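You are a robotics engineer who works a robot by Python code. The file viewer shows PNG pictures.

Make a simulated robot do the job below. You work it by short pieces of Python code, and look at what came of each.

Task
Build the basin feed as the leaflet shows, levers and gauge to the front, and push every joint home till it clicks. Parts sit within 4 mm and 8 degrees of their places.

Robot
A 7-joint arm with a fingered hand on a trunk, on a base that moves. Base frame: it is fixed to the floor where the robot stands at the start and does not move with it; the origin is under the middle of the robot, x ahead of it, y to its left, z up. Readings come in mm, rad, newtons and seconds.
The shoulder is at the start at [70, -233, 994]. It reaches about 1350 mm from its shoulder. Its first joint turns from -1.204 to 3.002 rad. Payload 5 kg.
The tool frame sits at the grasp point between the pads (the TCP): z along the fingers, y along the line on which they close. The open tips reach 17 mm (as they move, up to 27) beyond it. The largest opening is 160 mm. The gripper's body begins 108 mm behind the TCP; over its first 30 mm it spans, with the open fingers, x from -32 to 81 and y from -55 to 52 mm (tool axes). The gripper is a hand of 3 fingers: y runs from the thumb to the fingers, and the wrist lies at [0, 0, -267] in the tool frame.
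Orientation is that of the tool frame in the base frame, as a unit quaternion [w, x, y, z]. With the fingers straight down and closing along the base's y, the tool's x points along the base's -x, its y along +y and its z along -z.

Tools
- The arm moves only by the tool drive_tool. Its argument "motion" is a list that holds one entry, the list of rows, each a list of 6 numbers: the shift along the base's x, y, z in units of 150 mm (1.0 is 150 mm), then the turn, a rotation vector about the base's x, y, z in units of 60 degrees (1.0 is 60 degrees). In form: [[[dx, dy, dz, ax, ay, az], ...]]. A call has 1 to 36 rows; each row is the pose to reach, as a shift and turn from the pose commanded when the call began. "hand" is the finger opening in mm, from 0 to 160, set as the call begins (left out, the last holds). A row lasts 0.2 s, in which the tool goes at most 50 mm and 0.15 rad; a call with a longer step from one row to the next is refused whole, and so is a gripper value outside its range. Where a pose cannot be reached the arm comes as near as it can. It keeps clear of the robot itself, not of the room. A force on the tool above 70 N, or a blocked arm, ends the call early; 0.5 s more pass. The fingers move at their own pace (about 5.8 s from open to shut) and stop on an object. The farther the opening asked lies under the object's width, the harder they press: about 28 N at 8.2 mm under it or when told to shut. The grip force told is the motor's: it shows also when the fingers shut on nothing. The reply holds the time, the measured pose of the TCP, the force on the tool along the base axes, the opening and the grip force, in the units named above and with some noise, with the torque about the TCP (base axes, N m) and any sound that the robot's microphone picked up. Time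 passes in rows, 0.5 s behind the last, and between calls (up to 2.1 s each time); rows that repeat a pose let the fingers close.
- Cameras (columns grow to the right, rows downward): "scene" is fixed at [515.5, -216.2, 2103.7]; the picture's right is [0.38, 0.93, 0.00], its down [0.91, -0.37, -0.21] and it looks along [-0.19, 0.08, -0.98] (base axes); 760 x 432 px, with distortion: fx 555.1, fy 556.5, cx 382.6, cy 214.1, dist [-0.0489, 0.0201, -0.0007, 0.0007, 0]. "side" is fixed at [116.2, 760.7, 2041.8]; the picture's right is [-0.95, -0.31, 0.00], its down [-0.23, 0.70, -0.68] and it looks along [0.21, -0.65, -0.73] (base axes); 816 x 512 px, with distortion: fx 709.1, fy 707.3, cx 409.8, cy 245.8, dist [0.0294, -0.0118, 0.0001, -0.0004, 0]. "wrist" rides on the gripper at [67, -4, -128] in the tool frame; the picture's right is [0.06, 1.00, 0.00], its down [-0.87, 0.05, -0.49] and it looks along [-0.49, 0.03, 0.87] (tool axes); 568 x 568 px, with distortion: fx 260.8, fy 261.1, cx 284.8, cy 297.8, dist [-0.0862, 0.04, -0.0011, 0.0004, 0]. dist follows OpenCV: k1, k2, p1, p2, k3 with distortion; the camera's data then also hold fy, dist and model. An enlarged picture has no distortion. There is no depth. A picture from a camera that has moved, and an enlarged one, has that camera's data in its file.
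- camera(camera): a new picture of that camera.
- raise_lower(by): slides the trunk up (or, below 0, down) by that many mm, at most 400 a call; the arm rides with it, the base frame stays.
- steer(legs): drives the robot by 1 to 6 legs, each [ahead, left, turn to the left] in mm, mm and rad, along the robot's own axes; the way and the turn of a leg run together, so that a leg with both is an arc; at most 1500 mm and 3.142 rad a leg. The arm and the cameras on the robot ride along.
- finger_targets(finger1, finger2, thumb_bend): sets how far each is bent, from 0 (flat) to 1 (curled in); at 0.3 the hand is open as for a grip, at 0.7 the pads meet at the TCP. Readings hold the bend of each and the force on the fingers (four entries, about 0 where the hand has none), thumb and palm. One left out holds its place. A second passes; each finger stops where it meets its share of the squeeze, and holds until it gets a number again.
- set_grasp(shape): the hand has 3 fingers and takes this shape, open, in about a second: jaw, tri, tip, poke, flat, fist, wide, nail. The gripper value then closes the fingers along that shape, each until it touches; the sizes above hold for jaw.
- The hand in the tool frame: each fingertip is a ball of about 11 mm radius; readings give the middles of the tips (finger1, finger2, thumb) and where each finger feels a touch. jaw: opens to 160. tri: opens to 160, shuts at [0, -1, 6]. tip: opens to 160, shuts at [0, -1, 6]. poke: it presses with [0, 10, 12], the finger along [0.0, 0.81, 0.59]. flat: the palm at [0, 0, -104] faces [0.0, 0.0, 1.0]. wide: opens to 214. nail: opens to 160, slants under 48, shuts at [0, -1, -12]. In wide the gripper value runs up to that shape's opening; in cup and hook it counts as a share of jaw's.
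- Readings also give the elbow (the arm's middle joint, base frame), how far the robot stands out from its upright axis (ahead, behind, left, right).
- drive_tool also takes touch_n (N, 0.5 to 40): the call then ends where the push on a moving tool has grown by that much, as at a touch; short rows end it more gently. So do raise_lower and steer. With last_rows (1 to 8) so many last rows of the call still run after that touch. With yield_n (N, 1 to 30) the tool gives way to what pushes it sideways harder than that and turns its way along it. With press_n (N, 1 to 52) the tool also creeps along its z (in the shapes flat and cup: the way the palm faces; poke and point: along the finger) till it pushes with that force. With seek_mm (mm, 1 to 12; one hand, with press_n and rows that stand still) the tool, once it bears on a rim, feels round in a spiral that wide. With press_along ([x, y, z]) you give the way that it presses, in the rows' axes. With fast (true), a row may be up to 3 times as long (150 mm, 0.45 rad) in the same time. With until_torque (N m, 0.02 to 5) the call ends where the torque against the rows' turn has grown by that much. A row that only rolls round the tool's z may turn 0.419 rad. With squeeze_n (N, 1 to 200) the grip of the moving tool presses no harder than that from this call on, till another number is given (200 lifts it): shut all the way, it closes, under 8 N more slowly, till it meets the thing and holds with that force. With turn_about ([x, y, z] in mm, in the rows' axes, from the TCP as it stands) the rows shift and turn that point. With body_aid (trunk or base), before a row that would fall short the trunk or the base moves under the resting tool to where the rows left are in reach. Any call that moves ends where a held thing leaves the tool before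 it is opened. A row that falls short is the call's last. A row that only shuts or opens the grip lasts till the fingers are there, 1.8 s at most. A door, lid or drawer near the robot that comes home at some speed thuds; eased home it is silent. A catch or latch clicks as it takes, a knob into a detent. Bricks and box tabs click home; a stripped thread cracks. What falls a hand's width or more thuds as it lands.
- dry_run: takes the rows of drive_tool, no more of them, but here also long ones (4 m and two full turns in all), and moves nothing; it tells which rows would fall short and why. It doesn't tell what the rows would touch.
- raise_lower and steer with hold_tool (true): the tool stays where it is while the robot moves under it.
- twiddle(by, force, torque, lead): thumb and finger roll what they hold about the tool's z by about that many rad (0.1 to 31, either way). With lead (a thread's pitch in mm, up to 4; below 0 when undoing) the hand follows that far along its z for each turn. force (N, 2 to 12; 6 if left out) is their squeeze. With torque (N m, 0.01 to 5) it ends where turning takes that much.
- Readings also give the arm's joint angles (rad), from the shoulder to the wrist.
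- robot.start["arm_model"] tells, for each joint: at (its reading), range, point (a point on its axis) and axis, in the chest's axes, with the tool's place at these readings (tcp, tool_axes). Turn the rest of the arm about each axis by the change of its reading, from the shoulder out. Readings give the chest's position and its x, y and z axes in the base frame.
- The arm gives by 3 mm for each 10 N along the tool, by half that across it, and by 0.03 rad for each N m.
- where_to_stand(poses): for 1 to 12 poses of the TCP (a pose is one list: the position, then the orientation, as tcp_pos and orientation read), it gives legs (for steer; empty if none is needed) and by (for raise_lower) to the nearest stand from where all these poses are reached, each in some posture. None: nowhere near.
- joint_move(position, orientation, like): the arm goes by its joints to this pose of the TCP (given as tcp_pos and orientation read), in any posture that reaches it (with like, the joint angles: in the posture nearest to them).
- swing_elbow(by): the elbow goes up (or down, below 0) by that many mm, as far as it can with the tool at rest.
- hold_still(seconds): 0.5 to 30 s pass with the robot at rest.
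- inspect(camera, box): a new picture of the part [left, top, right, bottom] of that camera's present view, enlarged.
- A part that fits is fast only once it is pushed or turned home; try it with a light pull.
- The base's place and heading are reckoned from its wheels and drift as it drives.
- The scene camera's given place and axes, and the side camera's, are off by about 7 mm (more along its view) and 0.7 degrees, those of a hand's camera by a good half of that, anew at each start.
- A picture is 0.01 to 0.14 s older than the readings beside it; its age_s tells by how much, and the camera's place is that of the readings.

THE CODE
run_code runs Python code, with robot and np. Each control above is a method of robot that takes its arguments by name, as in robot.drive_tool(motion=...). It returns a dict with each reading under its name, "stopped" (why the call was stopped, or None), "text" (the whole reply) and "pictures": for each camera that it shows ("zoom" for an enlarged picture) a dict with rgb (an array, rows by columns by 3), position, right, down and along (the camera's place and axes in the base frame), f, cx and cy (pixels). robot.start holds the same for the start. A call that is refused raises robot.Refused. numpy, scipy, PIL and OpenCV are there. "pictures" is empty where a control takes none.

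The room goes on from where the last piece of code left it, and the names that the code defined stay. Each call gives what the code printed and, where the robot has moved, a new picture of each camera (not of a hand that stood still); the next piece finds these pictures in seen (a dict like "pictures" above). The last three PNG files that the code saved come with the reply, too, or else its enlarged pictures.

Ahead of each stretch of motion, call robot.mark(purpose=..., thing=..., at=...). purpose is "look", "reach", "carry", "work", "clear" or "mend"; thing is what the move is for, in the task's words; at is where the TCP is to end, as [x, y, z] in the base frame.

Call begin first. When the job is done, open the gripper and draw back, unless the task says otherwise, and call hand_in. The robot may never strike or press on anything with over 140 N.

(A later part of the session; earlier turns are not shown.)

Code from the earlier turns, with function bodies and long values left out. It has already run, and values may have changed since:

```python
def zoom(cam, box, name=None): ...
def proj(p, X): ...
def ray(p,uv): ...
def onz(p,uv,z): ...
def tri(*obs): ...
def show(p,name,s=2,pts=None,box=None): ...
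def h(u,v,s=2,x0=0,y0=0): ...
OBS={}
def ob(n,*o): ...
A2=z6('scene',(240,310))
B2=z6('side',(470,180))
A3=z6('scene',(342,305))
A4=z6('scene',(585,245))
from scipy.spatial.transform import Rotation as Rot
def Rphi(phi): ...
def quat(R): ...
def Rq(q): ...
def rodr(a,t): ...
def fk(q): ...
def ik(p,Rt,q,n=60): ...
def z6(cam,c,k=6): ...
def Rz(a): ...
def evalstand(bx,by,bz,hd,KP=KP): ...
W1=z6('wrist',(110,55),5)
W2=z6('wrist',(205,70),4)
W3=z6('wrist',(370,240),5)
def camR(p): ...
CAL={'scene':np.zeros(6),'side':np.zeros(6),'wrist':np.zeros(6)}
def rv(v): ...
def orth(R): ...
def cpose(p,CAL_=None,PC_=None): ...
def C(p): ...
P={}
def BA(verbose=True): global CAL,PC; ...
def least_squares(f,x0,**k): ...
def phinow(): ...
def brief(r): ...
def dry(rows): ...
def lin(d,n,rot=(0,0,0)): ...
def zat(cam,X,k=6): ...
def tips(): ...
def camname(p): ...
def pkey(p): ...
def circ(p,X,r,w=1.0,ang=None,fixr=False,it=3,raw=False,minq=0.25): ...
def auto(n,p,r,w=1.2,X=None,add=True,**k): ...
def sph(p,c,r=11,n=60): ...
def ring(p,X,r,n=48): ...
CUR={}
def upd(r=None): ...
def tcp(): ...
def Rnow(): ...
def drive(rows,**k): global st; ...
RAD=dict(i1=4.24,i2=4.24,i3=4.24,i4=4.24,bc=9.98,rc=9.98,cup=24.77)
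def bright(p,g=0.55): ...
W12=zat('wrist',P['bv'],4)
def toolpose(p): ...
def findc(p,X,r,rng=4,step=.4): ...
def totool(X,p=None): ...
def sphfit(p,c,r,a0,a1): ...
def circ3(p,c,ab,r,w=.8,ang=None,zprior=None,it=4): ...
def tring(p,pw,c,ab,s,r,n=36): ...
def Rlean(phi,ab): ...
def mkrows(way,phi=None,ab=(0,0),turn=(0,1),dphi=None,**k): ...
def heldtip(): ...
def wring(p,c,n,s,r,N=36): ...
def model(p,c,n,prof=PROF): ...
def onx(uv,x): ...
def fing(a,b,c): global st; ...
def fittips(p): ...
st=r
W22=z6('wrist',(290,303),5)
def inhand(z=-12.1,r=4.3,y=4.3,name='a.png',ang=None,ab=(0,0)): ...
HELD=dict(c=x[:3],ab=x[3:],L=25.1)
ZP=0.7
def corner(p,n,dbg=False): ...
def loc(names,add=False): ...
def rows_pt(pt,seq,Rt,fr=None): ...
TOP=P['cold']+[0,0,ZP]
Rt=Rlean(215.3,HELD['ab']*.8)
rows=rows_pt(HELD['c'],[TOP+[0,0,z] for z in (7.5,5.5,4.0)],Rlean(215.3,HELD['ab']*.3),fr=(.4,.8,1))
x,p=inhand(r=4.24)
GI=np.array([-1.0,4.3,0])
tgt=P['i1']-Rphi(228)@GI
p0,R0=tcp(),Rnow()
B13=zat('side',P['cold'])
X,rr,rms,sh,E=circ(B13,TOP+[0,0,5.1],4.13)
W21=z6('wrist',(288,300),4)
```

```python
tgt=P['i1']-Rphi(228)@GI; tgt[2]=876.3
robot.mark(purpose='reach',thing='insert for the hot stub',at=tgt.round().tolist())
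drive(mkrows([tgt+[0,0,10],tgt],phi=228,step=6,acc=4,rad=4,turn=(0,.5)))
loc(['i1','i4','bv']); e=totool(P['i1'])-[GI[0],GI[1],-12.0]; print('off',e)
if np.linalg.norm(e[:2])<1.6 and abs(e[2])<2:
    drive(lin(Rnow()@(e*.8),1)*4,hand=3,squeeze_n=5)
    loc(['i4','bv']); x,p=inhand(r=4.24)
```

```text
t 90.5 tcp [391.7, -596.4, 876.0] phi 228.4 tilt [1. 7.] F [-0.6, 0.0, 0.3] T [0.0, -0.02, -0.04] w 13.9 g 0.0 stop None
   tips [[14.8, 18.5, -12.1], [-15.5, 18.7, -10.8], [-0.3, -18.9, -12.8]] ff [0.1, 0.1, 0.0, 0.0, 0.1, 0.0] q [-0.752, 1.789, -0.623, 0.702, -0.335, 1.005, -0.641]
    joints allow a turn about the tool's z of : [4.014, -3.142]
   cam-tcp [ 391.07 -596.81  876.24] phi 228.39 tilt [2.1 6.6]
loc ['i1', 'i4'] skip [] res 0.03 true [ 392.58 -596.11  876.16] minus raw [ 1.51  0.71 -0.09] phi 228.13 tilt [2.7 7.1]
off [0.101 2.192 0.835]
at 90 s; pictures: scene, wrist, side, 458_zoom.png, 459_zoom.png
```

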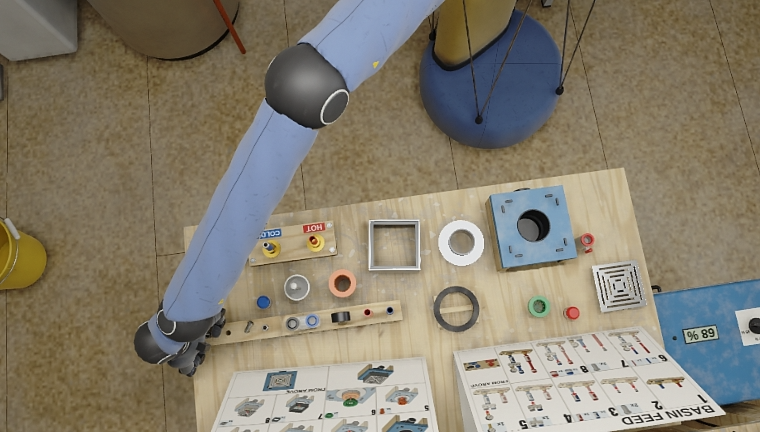

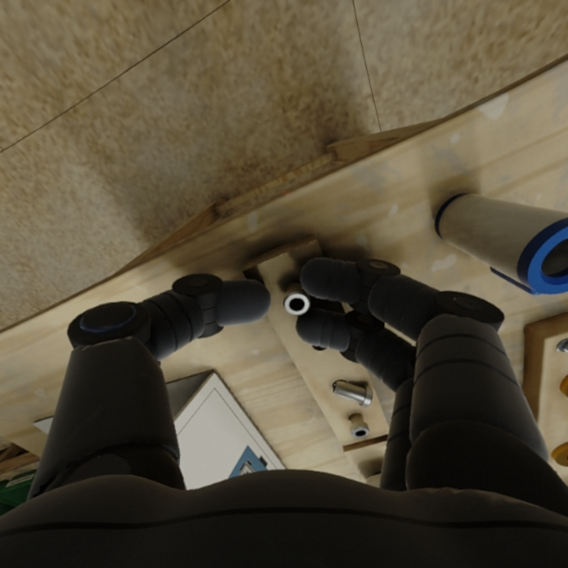

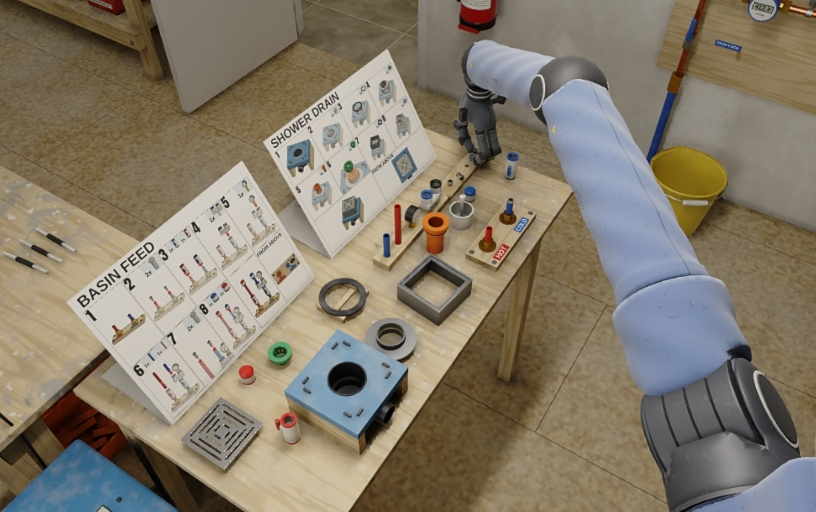

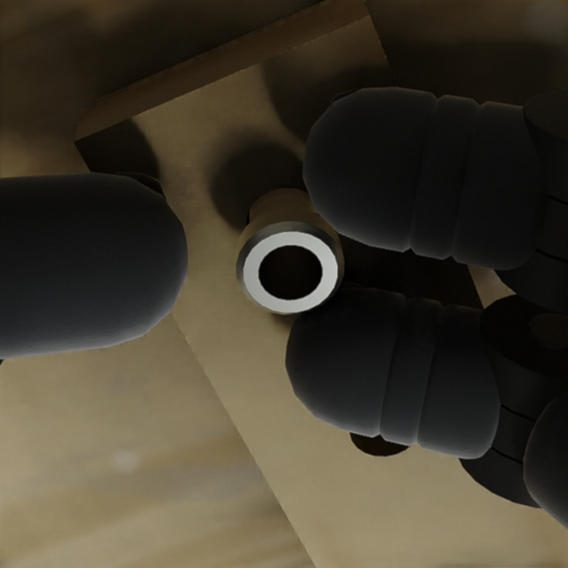

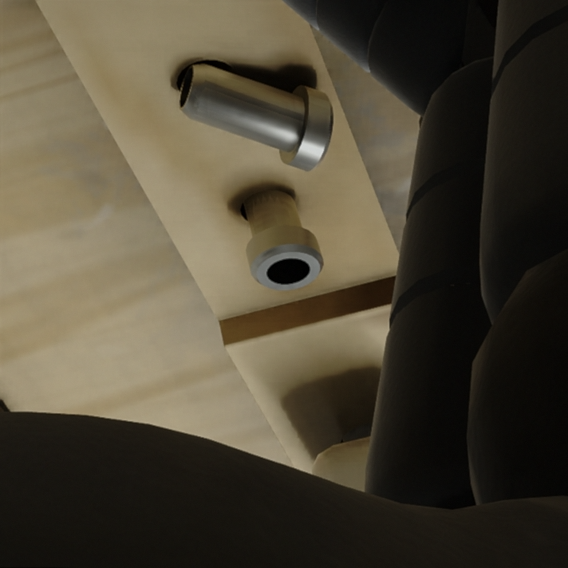

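```python
drive(lin(Rnow()@(e*[.8,.7,.9]),1)*4,hand=3,squeeze_n=5)
loc(['i4','bv']); print(totool(P['i1'])); x,p=inhand(r=4.24)
```

```text
t 91.8 tcp [389.6, -594.9, 874.1] phi 228.3 tilt [1. 7.] F [0.1, -0.2, -0.7] T [0.02, 0.0, -0.02] w 1.6 g 3.3 stop None
   tips [[15.1, 9.4, -12.3], [-15.3, 10.1, -12.4], [0.0, -12.8, -13.8]] ff [1.5, 2.1, 0.1, 0.0, 2.8, 0.0] q [-0.728, 1.789, -0.642, 0.714, -0.342, 0.995, -0.646]
    mean force : [0.24, 0.06, 1.22]
    touch : [[6.8, 5.8, -12.2], [-7.9, 7.7, -11.3], [0.3, -4.6, -13.2]]
    joints allow a turn about the tool's z of : [4.014, -3.142]
   cam-tcp [ 389.56 -593.99  875.02] phi 228.40 tilt [2.1 9.9]
loc ['i4'] skip [] res 0.00 true [ 390.64 -594.8   874.52] minus raw [ 1.08 -0.81 -0.5 ] phi 228.35 tilt [2.4 9.2]
[ -1.271   4.198 -12.797]
in hand [ -1.28   3.94 -12.05] tilt deg [ 0.6 -2.1] inl 1.00
at 92 s; pictures: scene, wrist, side, a.png
```

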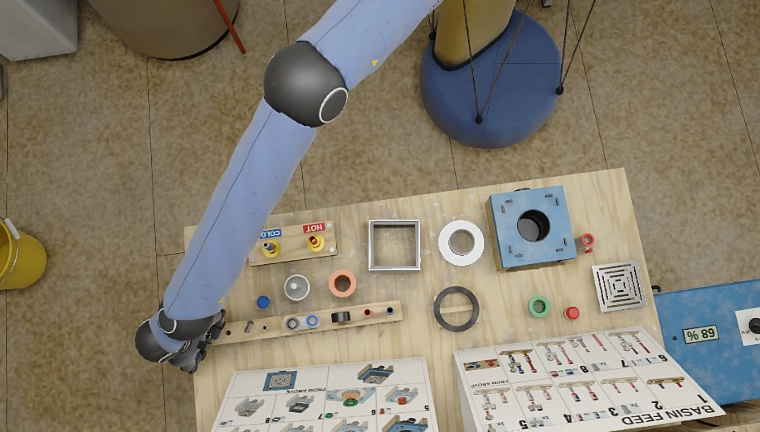

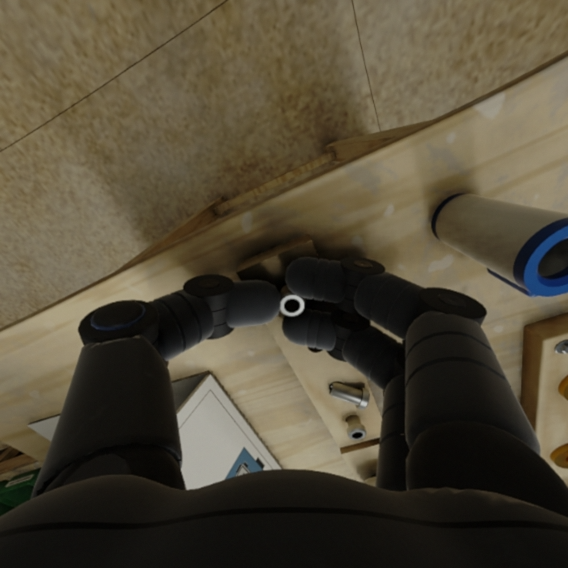

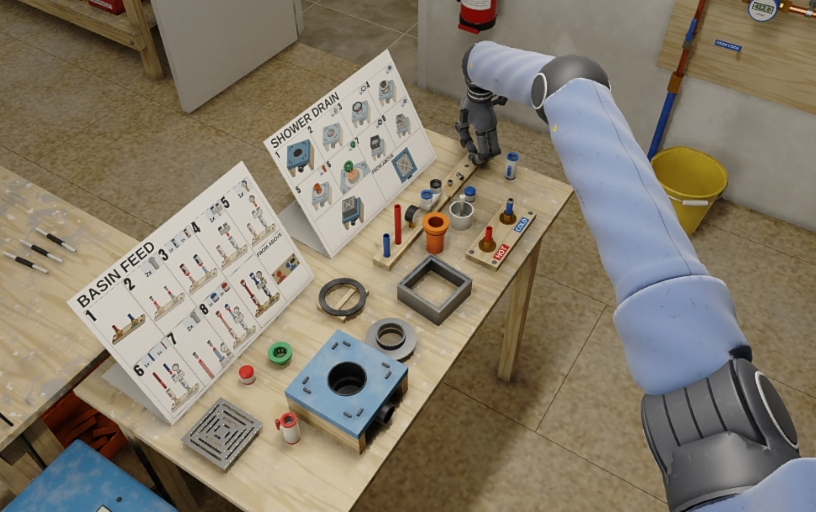

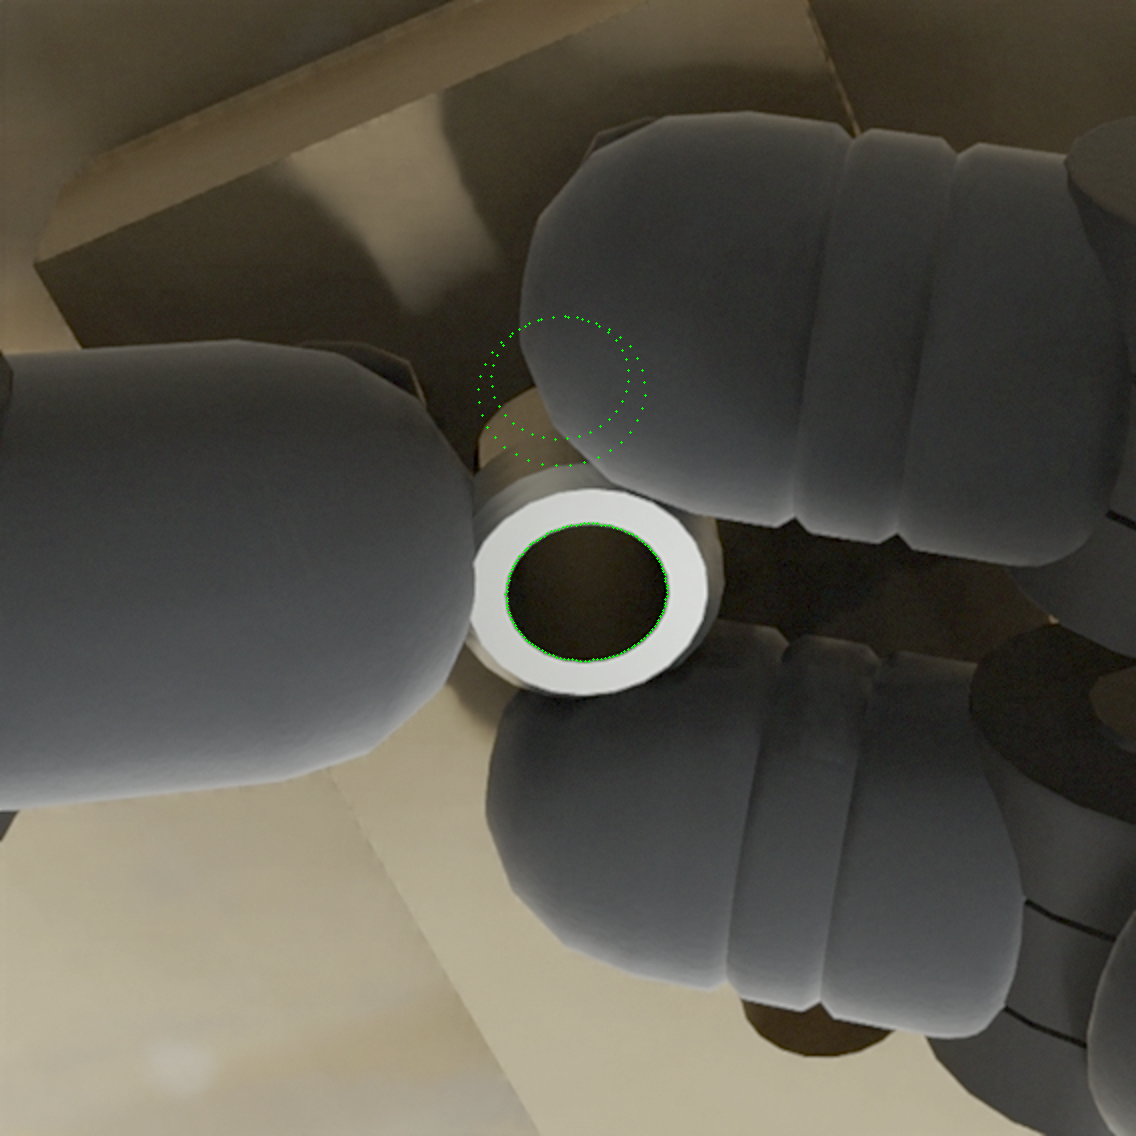

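```python
RAD.pop('i1',None); RAD.pop('cold',None)
HELD=dict(c=x[:3],ab=x[3:],L=25.1)
TOP=P['hot']+[0,0,ZP]
Rt=Rlean(215,[0,-.035]); tgt=TOP+[0,0,7]-Rt@heldtip(); print(tgt)
rows=mkrows([tcp()+[0,0,92],tgt+[6,-16,20],tgt],phi=215,ab=[0,-.035],step=36,acc=7,rad=(66,30),turn=(.1,.9))
robot.mark(purpose='carry',thing='insert for the hot stub',at=tgt.round().tolist())
drive(rows)
loc(['cl','hl','cup','or','bv','bc'],add=True)
x,p=inhand(r=4.24,name=None); HELD.update(c=x[:3],ab=x[3:])
print('tip minus top',tcp()+Rnow()@heldtip()-TOP)
show(bright(p),'a.png',pts=np.concatenate([tring(p,p,x[:3],x[3:],0,4.24),tring(p,p,x[:3],x[3:],23.2,5.05),ring(p,P['hot'],5.55),ring(p,P['hot'],7.45),ring(p,P['hotfl'],19.95)]))
```

```text
[ 286.149 -304.63   952.215]
t 96.3 tcp [285.2, -303.4, 950.9] phi 214.8 tilt [-19.  21.] F [0.8, -0.7, -0.1] T [0.01, -0.01, 0.02] w 0.4 g 4.8 stop None
   tips [[15.1, 9.4, -12.3], [-15.9, 9.4, -12.5], [0.0, -12.8, -13.8]] ff [2.6, 2.6, 0.0, 0.0, 3.4, 0.0] q [0.065, 2.22, -1.185, 1.798, -0.421, 0.461, -0.243]
    touch : [[7.2, 5.5, -12.0], [-7.1, 7.1, -12.0], [0.8, -1.5, -13.6]]
    joints allow a turn about the tool's z of : [3.491, -3.316]
   cam-tcp [ 284.55 -304.77  952.  ] phi 214.97 tilt [-20.1  19.1]
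loc ['cl1', 'cl2', 'cl3', 'cl4', 'hl1', 'hl2', 'hl3', 'hl4', 'or', 'bc'] skip ['cup'] res 0.23 true [ 286.64 -303.9   951.75] minus raw [ 2.08  0.88 -0.25] phi 214.90 tilt [-21.8  16.1]
in hand [ -0.84   4.48 -12.11] tilt deg [-0.  -3.4] inl 1.00
tip minus top [0.368 0.458 6.576]
at 96 s; pictures: scene, wrist, side, a.png
```

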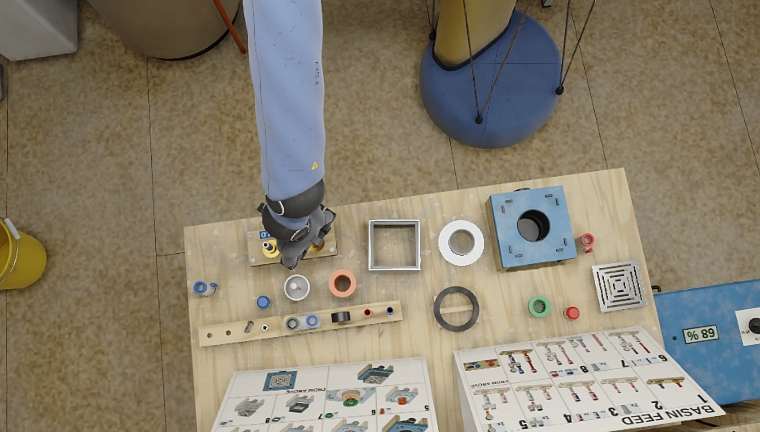

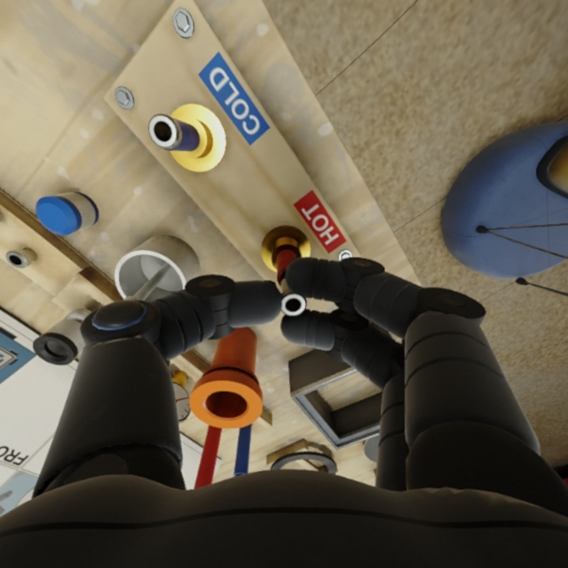

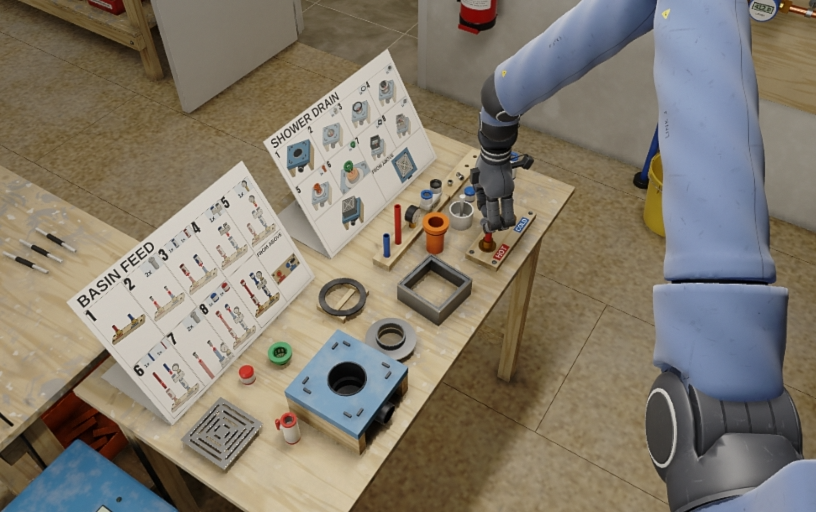

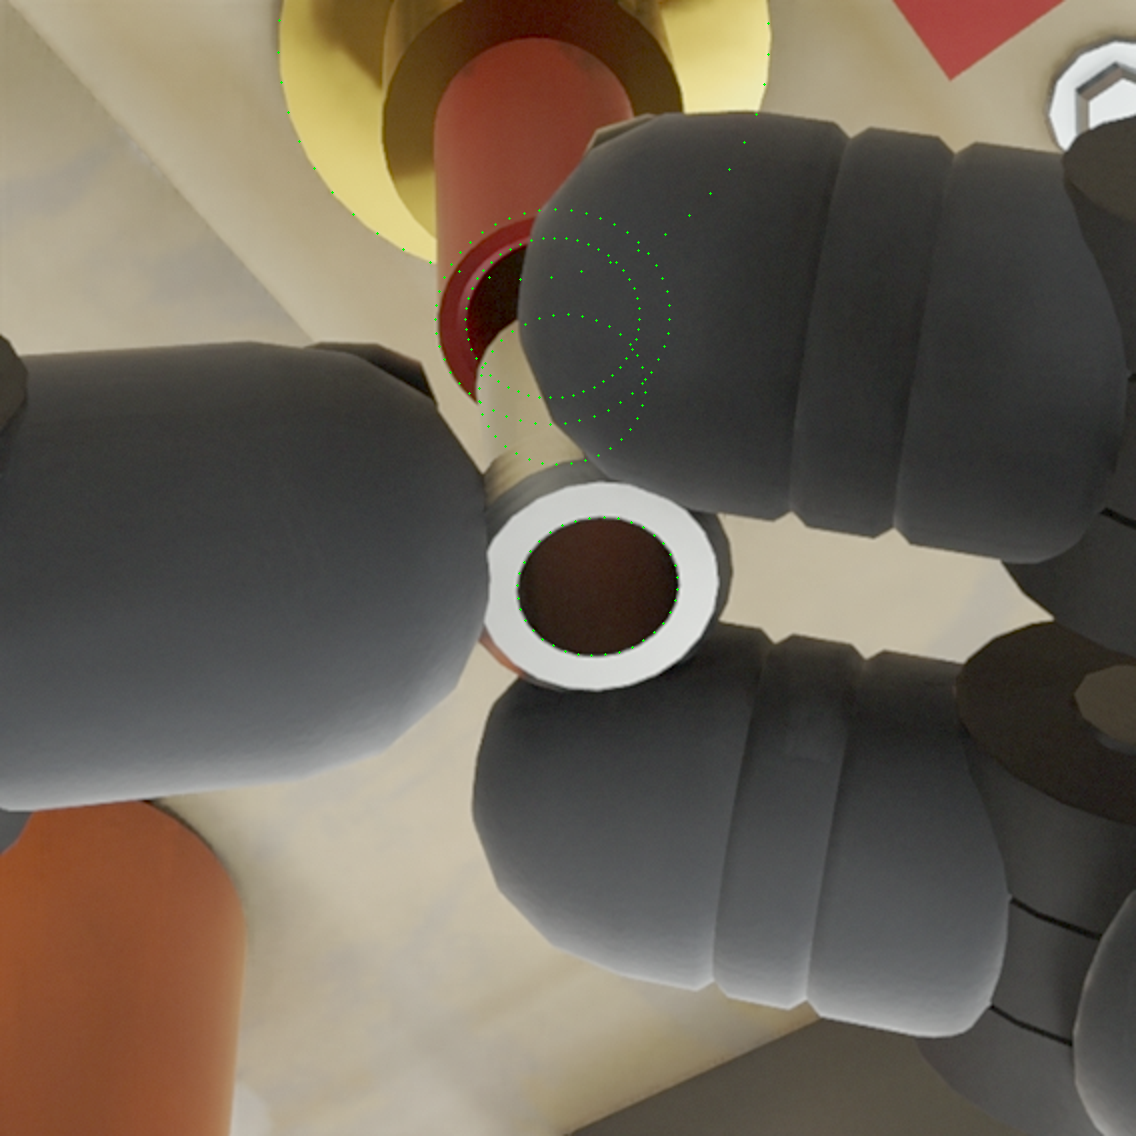

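```python
Rt=Rlean(215,HELD['ab']*.7)
rows=rows_pt(heldtip(),[TOP+[-.1,-.1,z] for z in (4,1,-2,-6,-10.5,-15,-18.5,-21.2)],Rt,fr=(.5,1))
robot.mark(purpose='work',thing='insert into the hot stub',at=(TOP+[0,0,-20]-Rt@heldtip()).round().tolist())
drive(rows,touch_n=5)
loc(['cl','hl','cup','or','bc'],add=True)
x,p=inhand(r=4.24); print('top',tcp()+Rnow()@x[:3]-TOP)
```

```text
t 98.2 tcp [285.2, -303.7, 927.7] phi 214.9 tilt [-26.  36.] F [1.6, 2.7, 1.7] T [0.01, 0.01, -0.01] w 0.5 g 4.6 stop None
   tips [[15.1, 9.4, -12.3], [-15.9, 9.4, -12.5], [0.0, -12.0, -14.5]] ff [2.6, 4.8, 0.1, 0.0, 3.4, 0.0] q [0.058, 2.176, -1.19, 1.772, -0.415, 0.459, -0.25]
    touch : [[7.1, 6.7, -12.2], [-6.7, 7.1, -9.9], [1.4, -2.0, -12.1]]
    joints allow a turn about the tool's z of : [3.491, -3.316]
   cam-tcp [ 284.62 -304.88  926.31] phi 214.90 tilt [-25.4  38.2]
loc ['cl1', 'cl2', 'cl3', 'cl4', 'hl1', 'hl4', 'or', 'bc'] skip ['hl2', 'hl3', 'cup'] res 0.18 true [ 286.41 -305.21  926.38] minus raw [ 1.79 -0.33  0.07] phi 214.90 tilt [-25.9  32.5]
in hand [ -1.     4.68 -12.05] tilt deg [-0.7 -2.9] inl 1.00
top [-0.112  0.014  6.307]
at 98 s; pictures: scene, wrist, side, a.png
```

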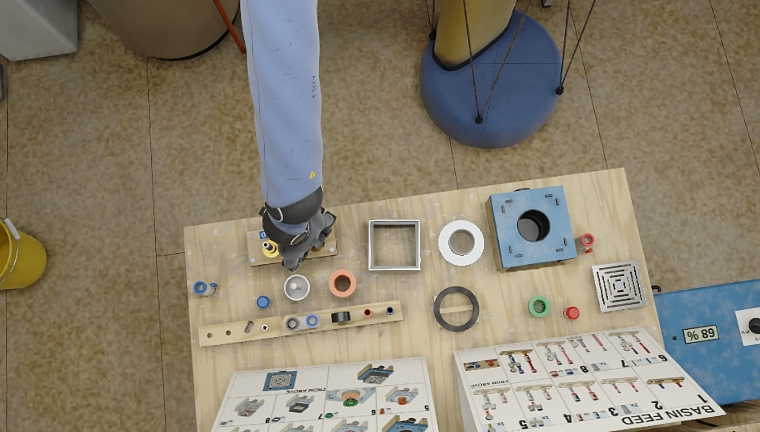

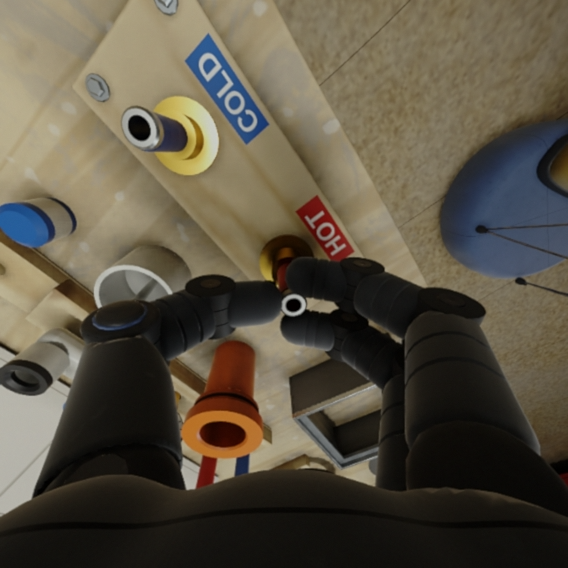

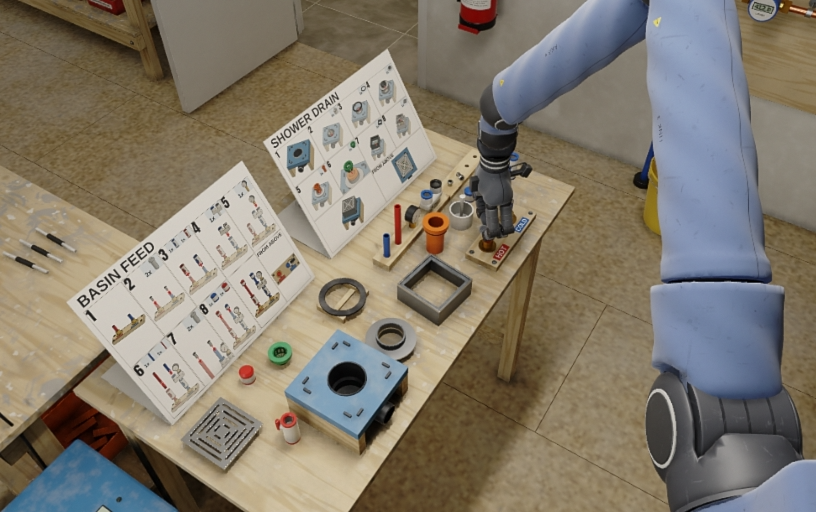

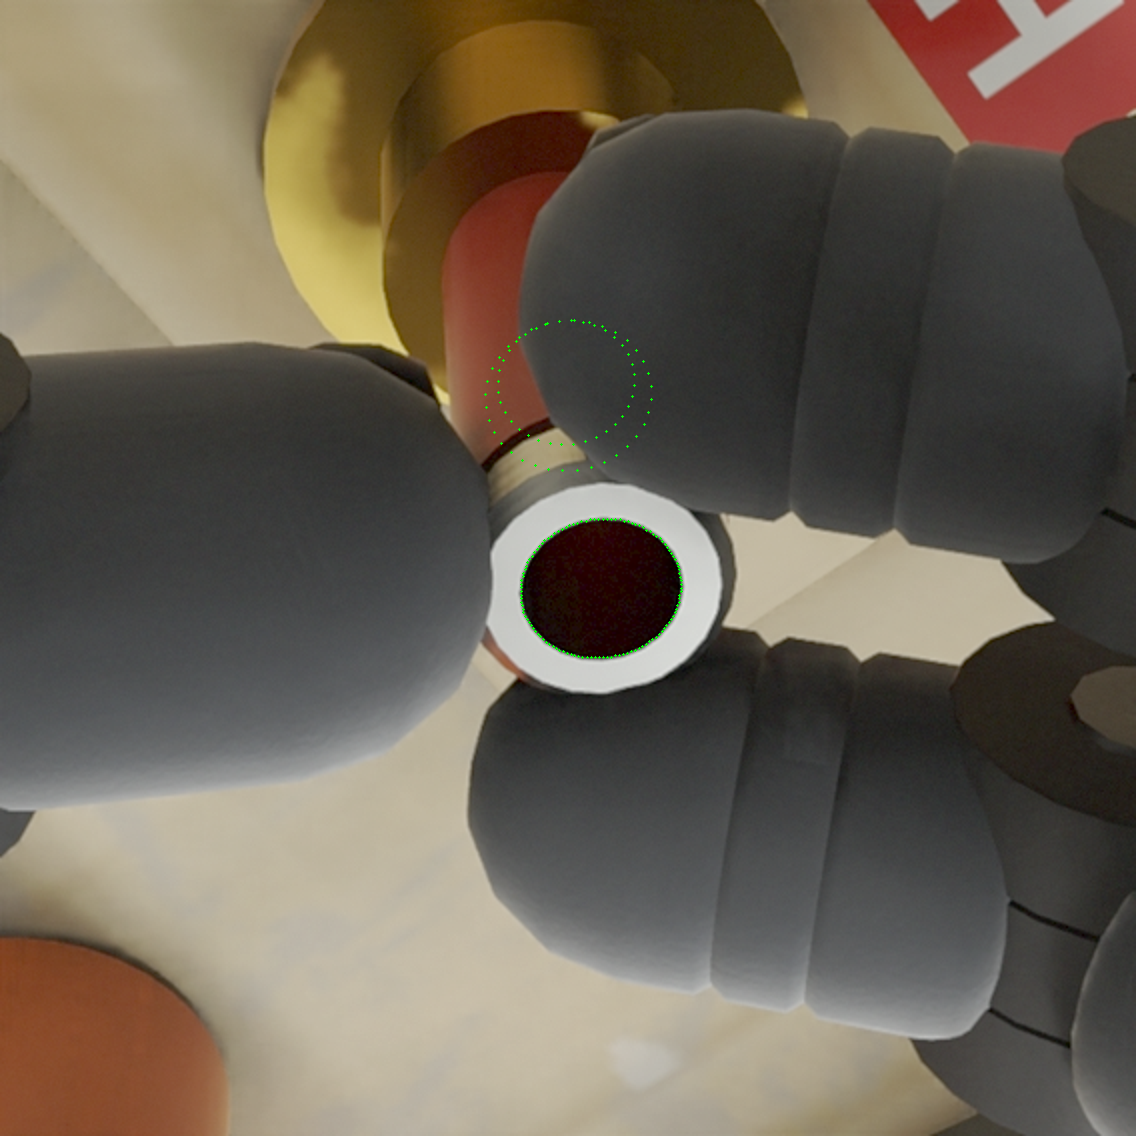

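```python
RAD.pop('hot',None)
p0,R0=tcp(),Rnow()
robot.mark(purpose='clear',thing='insert in the hot stub',at=(p0+[0,-10,50]).round().tolist())
drive(lin([0,0,-0.3],1),hand=14,squeeze_n=200)
CUR.update(p=p0,R=R0)
drive(mkrows([p0+[0,0,30],p0+[0,-15,55]],phi=210,step=25,acc=10,rad=10,turn=(.3,1)))
r=robot.set_grasp(shape='jaw'); st=r; upd()
OBS['bv']=[o for o in OBS['bv'] if o[0] is not B2]; auto('bv',A2,9.9,.8)
for n,ps in dict(mk=[A2,W1,W2],mb=[A3,W2],rv=[A4,W3]).items():
    OBS[n]=[o for o in OBS[n] if camname(o[0])=='side']
    for p in ps: auto(n,p,9.88,.8)
ob('bvl',(W12,h(922,318)))
BA()
for n in ('hot','cold','bv','bvl','rv','rvl','mk','mb','i4','t3','r1'): print(n,P[n].round(2))
def az(v): return np.degrees(np.arctan2(v[1],v[0]))%360
FRONT=az(P['hl2']+P['hl3']-P['cl1']-P['cl4'])+90; print(FRONT,az(P['hot']-P['cold'])+90,az(P['bvl']-P['bv']),az(P['rvl']-P['rv']))
GV=np.array([-0.8,2.6,0]); PHB=az(P['bvl']-P['bv'])
tgt=P['bv']-Rphi(PHB)@GV; tgt[2]=P['bv'][2]+35
rows=mkrows([tgt+[0,10,35],tgt],phi=PHB,step=30,acc=8,rad=30,nmin=20,turn=(0,.95)); dry(rows)
robot.mark(purpose='reach',thing='blue valve',at=tgt.round().tolist())
drive(rows,hand=36)
loc(['cl','hl','cup','or','bc','bv','i4'],add=True); print(totool(P['bv']))
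B13=zat('side',(P['hot']+P['cold'])/2); show(bright(B13,.8),'a.png',3,box=(250,100,570,400))
```

```text
t 99.3 tcp [284.7, -304.8, 924.2] phi 214.9 tilt [-26.  36.] F [0.6, -0.2, -0.3] T [-0.06, -0.03, -0.01] w 14.5 g 0.0 stop None
   tips [[15.2, 18.0, -12.0], [-14.9, 17.7, -12.0], [0.1, -18.9, -15.0]] ff [0.1, 0.0, 0.1, 0.1, 0.0, 0.1] q [0.058, 2.175, -1.189, 1.772, -0.415, 0.457, -0.25]
    joints allow a turn about the tool's z of : [3.491, -3.316]
   cam-tcp [ 284.73 -304.37  925.24] phi 214.93 tilt [-25.2  36.6]
t 100.9 tcp [283.0, -321.1, 981.1] phi 210.1 tilt [5. 3.] F [-0.1, 0.3, 0.4] T [0.0, 0.03, 0.01] w 14.6 g 0.2 stop None
   tips [[15.2, 18.0, -12.0], [-14.9, 17.7, -12.0], [0.1, -18.9, -15.0]] ff [0.0, 0.0, 0.1, 0.0, 0.0, 0.0] q [0.106, 2.253, -1.208, 1.791, -0.429, 0.478, -0.183]
    joints allow a turn about the tool's z of : [3.491, -3.316]
   cam-tcp [ 284.6  -319.95  980.57] phi 210.10 tilt [2.2 3.9]
bv scene [ 290.34 -563.72  923.28] r 9.92 rms 0.03 inl 0.90
mk scene [ 436.23 -402.46  933.8 ] r 9.88 rms 0.03 inl 1.00
mk wrist [ 436.33 -402.51  933.8 ] r 9.85 rms 0.03 inl 0.87
mk wrist [ 436.26 -402.55  933.8 ] r 9.83 rms 0.05 inl 0.83
mb scene [ 446.55 -361.9   933.75] r 9.89 rms 0.02 inl 1.00
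mb wrist [ 446.59 -361.99  933.75] r 9.84 rms 0.04 inl 0.99
rv scene [508.38 249.   923.22] r 9.90 rms 0.02 inl 1.00
rv wrist [508.82 248.86 923.22] r 9.85 rms 0.04 inl 0.81
rms 0.4329818765022527
scene [ 2.013  7.223 -5.594] [ -1.829 -15.328  -3.969]
side [ 0.495  1.983 -4.326] [-6.784  0.06  -0.985]
wrist [-0.124 -1.188 -1.593] [7.223 4.704 2.557]
(361.2, -609.3, 1028.8) [0.212 0.203 0.494] [ 0.261 -0.079 -0.364]
(362.4, -610.0, 1061.1) [-0.579 -0.406 -0.258] [-0.221  0.378  0.822]
(365.0, -513.9, 1042.4) [ 0.101 -0.478  0.142] [-0.894 -0.129 -0.31 ]
(np.float64(355.4), np.float64(-492.3), np.float64(1090.2)) [-1.101  0.183 -0.901] [0.522 1.473 0.821]
(np.float64(476.4), np.float64(-88.8), np.float64(1604.6)) [-0.244  0.282  0.033] [ 1.019  0.72  -0.206]
(np.float64(492.6), np.float64(-787.6), np.float64(1264.4)) [ 9.775  8.137 -0.715] [-1.143 -0.359  4.672]
hot [ 282.32 -301.58  931.47]
cold [ 257.87 -398.33  931.47]
bv [ 288.08 -564.28  922.75]
bvl [ 289.03 -540.96  908.14]
rv [505.58 249.93 922.78]
rvl [528.59 251.49 907.8 ]
mk [ 434.01 -402.8   933.17]
mb [ 444.28 -362.21  933.06]
i4 [ 417.05 -469.63  886.88]
t3 [ 320.8  -423.07  856.84]
r1 [ 359.08 -609.32  872.6 ]
165.82321966988883 165.81887006736588 87.6602974495439 3.882604867141611
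20 every row is in reach
fingertips at the last pose, as now bent (base frame): [[375.0, -553.0, 950.0], [374.0, -583.0, 950.0], [196.0, -560.0, 951.0]]
t 106.4 tcp [286.6, -564.3, 956.9] phi 87.7 tilt [ 1. -1.] F [0.7, 1.0, 0.1] T [0.04, 0.02, 0.01] w 36.0 g 0.0 stop None
   tips [[14.9, 27.8, 6.1], [-15.1, 28.0, 6.7], [0.1, -29.6, 5.5]] ff [0.0, 0.1, 0.0, 0.0, 0.0, 0.0] q [0.421, 1.909, -1.288, 1.028, -0.937, 0.67, 1.328]
    joints allow a turn about the tool's z of : [1.92, -5.934]
   cam-tcp [ 285.37 -566.17  958.29] phi 87.72 tilt [ 1.2 -2.7]
loc ['bc', 'bv', 'i4'] skip [] res 0.25 true [ 286.82 -564.72  957.41] minus raw [ 1.45  1.46 -0.88] phi 87.52 tilt [ 1.5 -2.8]
[ 0.59   1.18  34.658]
at 106 s; pictures: scene, wrist, side, a.png
```

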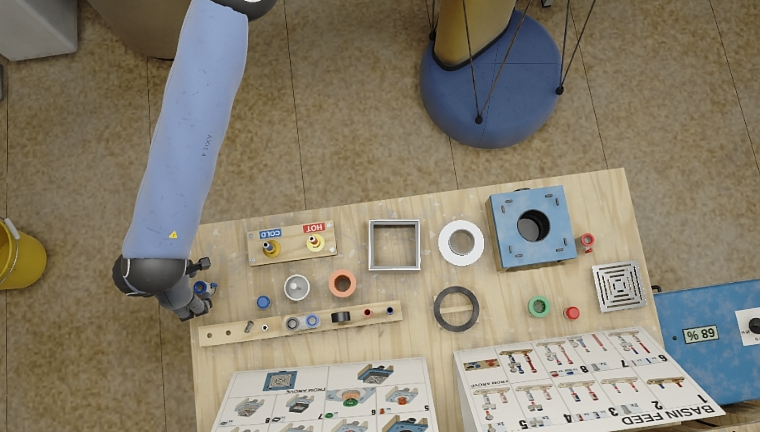

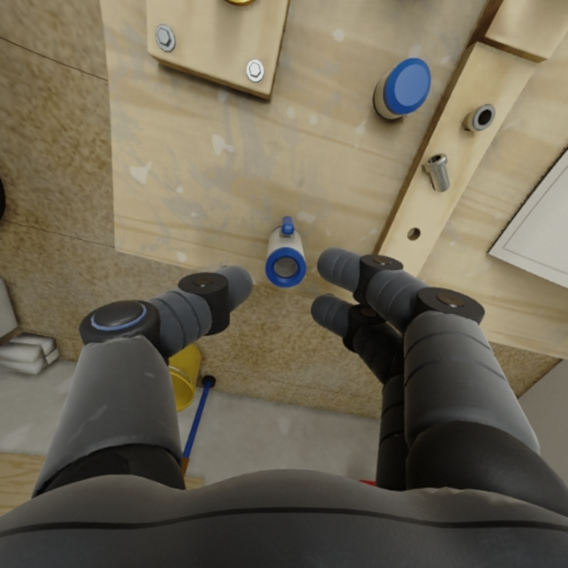

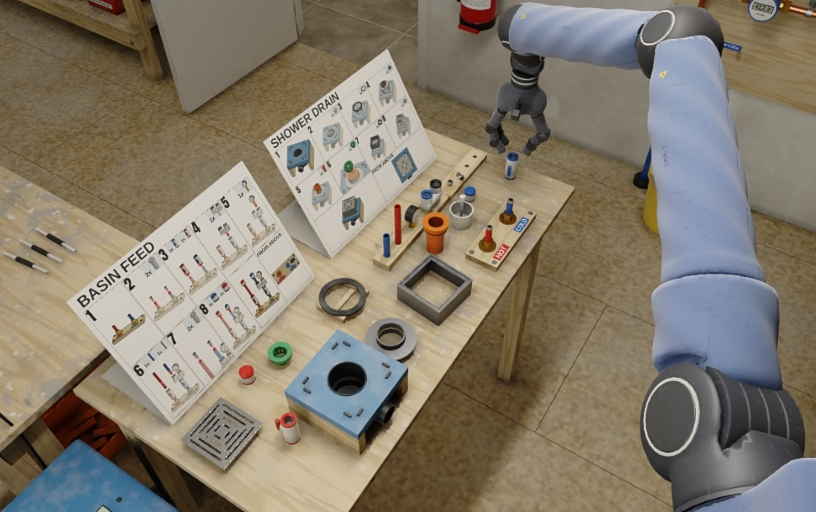

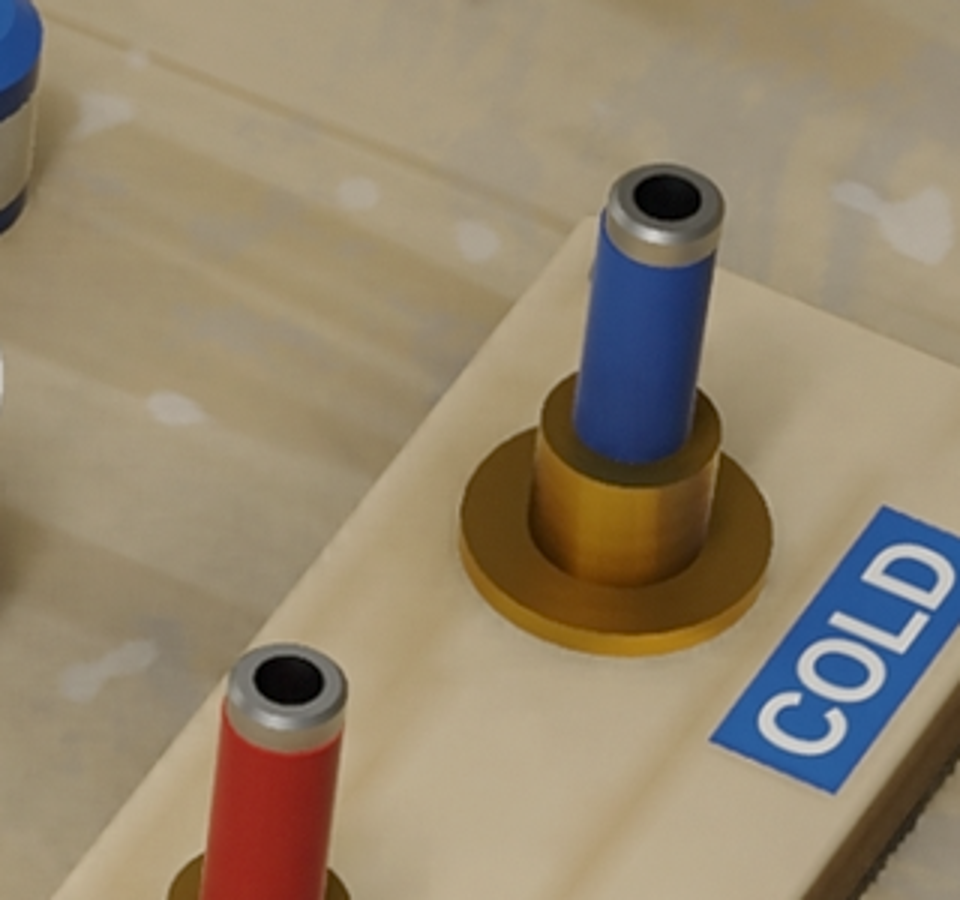

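```python
OBS['i4']=OBS['i4'][:-1]
BA(False); print({c:CAL[c] for c in CAL}['wrist'])
X,rr,rms,sh,E=circ(zat('side',P['i4']),P['i4'],4.13); print('i4 now',X-P['i4']); P['i4']=X
loc(['bc','bv','i4']); print(totool(P['bv']),totool(P['bvl']))
# tool-frame shift of the new calibration, from the first insert grip (was -1.23,4.06,-11.94)
t,R=toolpose(W22); X=findc(W22,t+R@[0,4,-12],4.24,rng=4,step=.25); x,sh,E=circ3(W22,totool(X,W22),(0,0),4.24,w=.5,zprior=.01); print(x,sh)
SH=x[:3]-[-1.15,3.99,-12.03]; print('shift',SH)
TO=np.array([-.9,0,2.7])+SH
def fittips(p):
    out=[];EE=[]
    for c,(a0,a1) in zip(tcp()+(np.array(st['fingertips'])+TO)@Rnow().T,((120,280),(125,270),(-105,45))):
        c2,r2,E=sphfit(p,c,10.5,a0,a1); out.append(totool(c2,p)); print('  tip',out[-1].round(2),round(r2,2)); EE.append(E)
    return np.array(out),np.concatenate(EE)
W23=z6('wrist',(288,275),3.5); T,EE=fittips(W23)
show(W23,'a.png',pts=np.concatenate([EE,ring(W23,P['bv'],9.9),ring(W23,P['bv'],14),proj(C(W23),P['bvl'])]))
print(P['bv'],P['cold'],P['hot'],P['t3'])
```

```text
[ 0.18  -1.808 -2.198  0.007  0.005  0.002]
i4 now [-0.398  0.332  0.   ]
loc ['bc', 'bv', 'i4'] skip [] res 0.09 true [ 285.77 -565.77  957.52] minus raw [ 0.4   0.4  -0.77] phi 87.61 tilt [-0.5 -2.7]
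[ 1.411  1.389 34.518] [24.824  1.363 49.062]
[  1.055   4.391 -12.596   0.038   0.033] 0.9916666666666667
shift [ 2.205  0.401 -0.566]
  tip [16.65 28.22  8.4 ] 10.21
  tip [-13.75  28.04   8.95] 10.23
  tip [  1.33 -29.74   7.5 ] 11.57
[ 287.198 -564.511  922.993] [ 256.93  -398.529  931.712] [ 281.337 -301.753  931.709] [ 319.868 -423.257  857.033]
at 106 s; pictures: a.png
```

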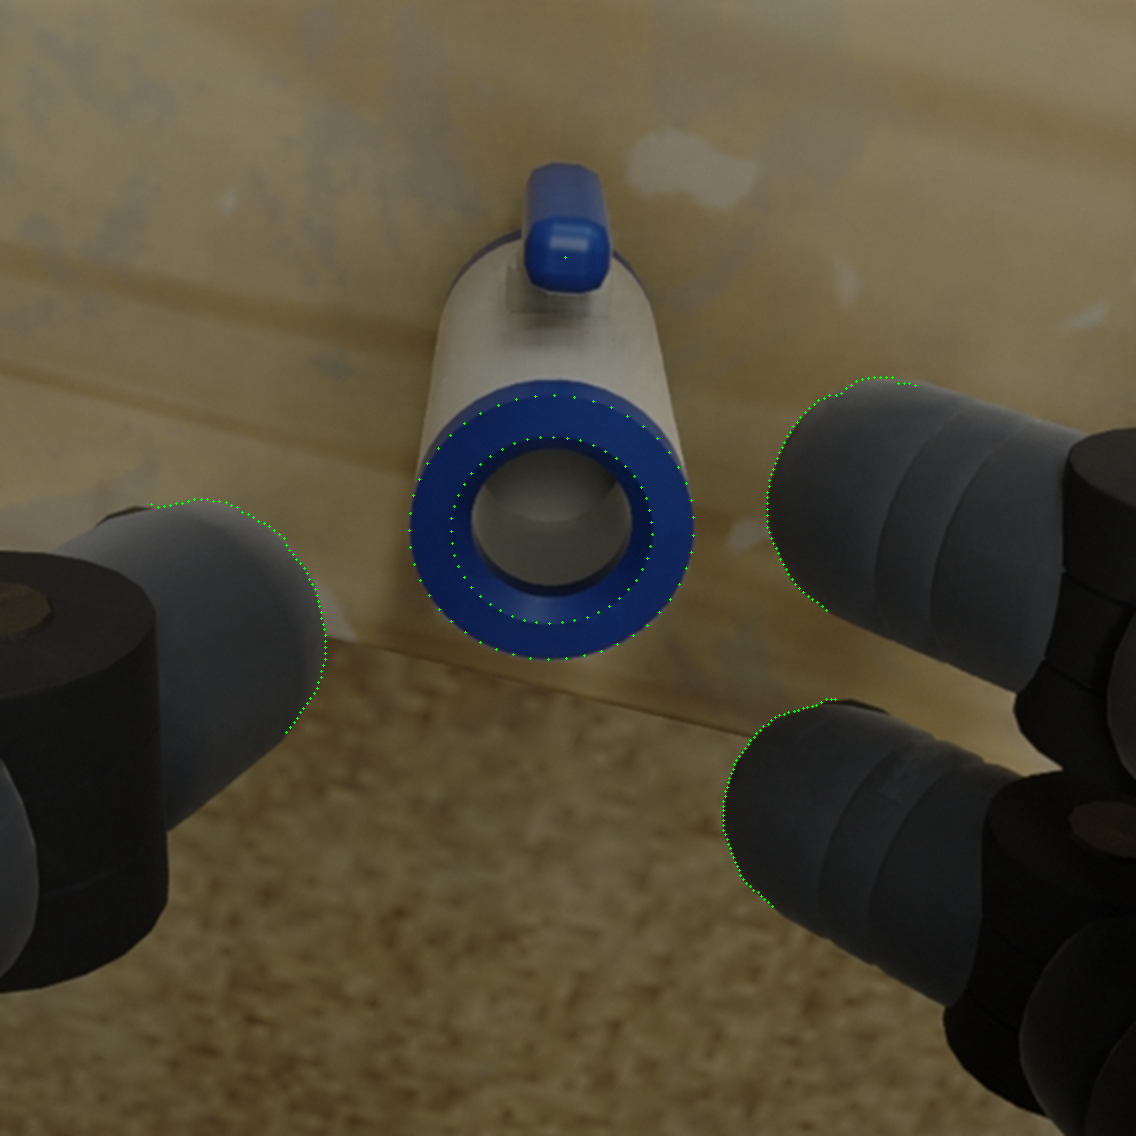

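```python
GV=np.array([1.4,2.5,0]); GI=np.array([1.15,4.7,0])
tgt=P['bv']-Rphi(PHB)@GV; tgt[2]=P['bv'][2]-5.6
robot.mark(purpose='reach',thing='blue valve',at=tgt.round().tolist())
drive(mkrows([tgt+[0,0,20],tgt],phi=PHB,step=12,acc=6,rad=10))
loc(['bc','bv','i4']); e=totool(P['bv'])-[GV[0],GV[1],-5.6]; print('off',e)
def inhand(z=-12.6,r=4.24,y=4.7,name='a.png',ang=None,ab=(0,0),prof=((23.2,5.05),(25.1,4.2)),k=5,x=1.2,zprior=.01,rng=3,g=.55):
    t,R=toolpose(CUR['pic']); p=z6('wrist',proj(C(CUR['pic']),t+R@[x,y,z+10])[0],k); t,R=toolpose(p); X=findc(p,t+R@[x,y,z],r,rng=rng,step=.25)
    x,sh,E=circ3(p,totool(X,p),ab,r,w=.5,zprior=zprior,ang=ang); print('in hand',x[:3].round(2),'tilt deg',np.degrees(np.arctan(x[3:])).round(1),'inl %.2f'%sh)
    if name: show(bright(p,g),name,pts=np.concatenate([E]+[tring(p,p,x[:3],x[3:],s,r_) for s,r_ in prof]))
    return x,p
if np.linalg.norm(e[:2])<3:
    drive(lin(Rnow()@(e*[.8,.8,0]),1)*4,hand=0,squeeze_n=25)
    loc(['bc','i4']); print(totool(P['bv'])); x,p=inhand(z=totool(P['bv'])[2],r=9.9,y=2.5,prof=((0,14),(66,14)),k=3.5,g=.8)
```

```text
t 108.0 tcp [284.5, -563.4, 916.3] phi 87.7 tilt [0. 0.] F [-0.4, -0.3, -0.1] T [0.0, 0.02, 0.0] w 36.0 g 0.0 stop None
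   tips [[14.9, 27.8, 6.1], [-15.1, 28.0, 6.7], [0.1, -29.6, 5.5]] ff [0.1, 0.0, 0.0, 0.1, 0.0, 0.1] q [0.457, 1.869, -1.353, 1.019, -0.888, 0.653, 1.351]
    joints allow a turn about the tool's z of : [1.92, -5.934]
   cam-tcp [ 284.07 -563.7   917.04] phi 87.67 tilt [-1.5 -2.2]
loc ['bc', 'bv', 'i4'] skip [] res 0.07 true [ 282.83 -565.27  917.17] minus raw [-1.24 -1.57  0.13] phi 87.58 tilt [-2.3 -3.5]
off [-0.474  1.821 -0.235]
t 109.6 tcp [285.7, -564.7, 917.0] phi 87.7 tilt [ 1. -1.] F [0.3, -0.3, -0.5] T [-0.01, 0.02, 0.01] w 17.6 g 25.0 stop None
   tips [[14.5, 19.4, 6.7], [-14.9, 17.9, 6.2], [0.4, -19.9, 4.0]] ff [11.1, 11.0, 0.0, 0.0, 22.0, 0.1] q [0.456, 1.868, -1.347, 1.016, -0.892, 0.653, 1.349]
    mean force : [0.17, -0.15, 0.01]
    touch : [[9.6, 12.1, 6.3], [-10.2, 13.1, 5.7], [1.1, -11.2, 4.2]]
    joints allow a turn about the tool's z of : [1.92, -5.934]
   cam-tcp [ 285.71 -565.62  918.2 ] phi 87.69 tilt [1.8 0. ]
loc ['bc', 'i4'] skip [] res 0.03 true [ 283.92 -565.67  917.08] minus raw [-1.78 -0.05 -1.12] phi 87.54 tilt [-0.7  0.1]
[ 1.294  3.219 -5.914]
in hand [ 1.92  3.45 -7.42] tilt deg [ 0.1 -1.8] inl 0.86
at 110 s; pictures: scene, wrist, side, a.png
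```

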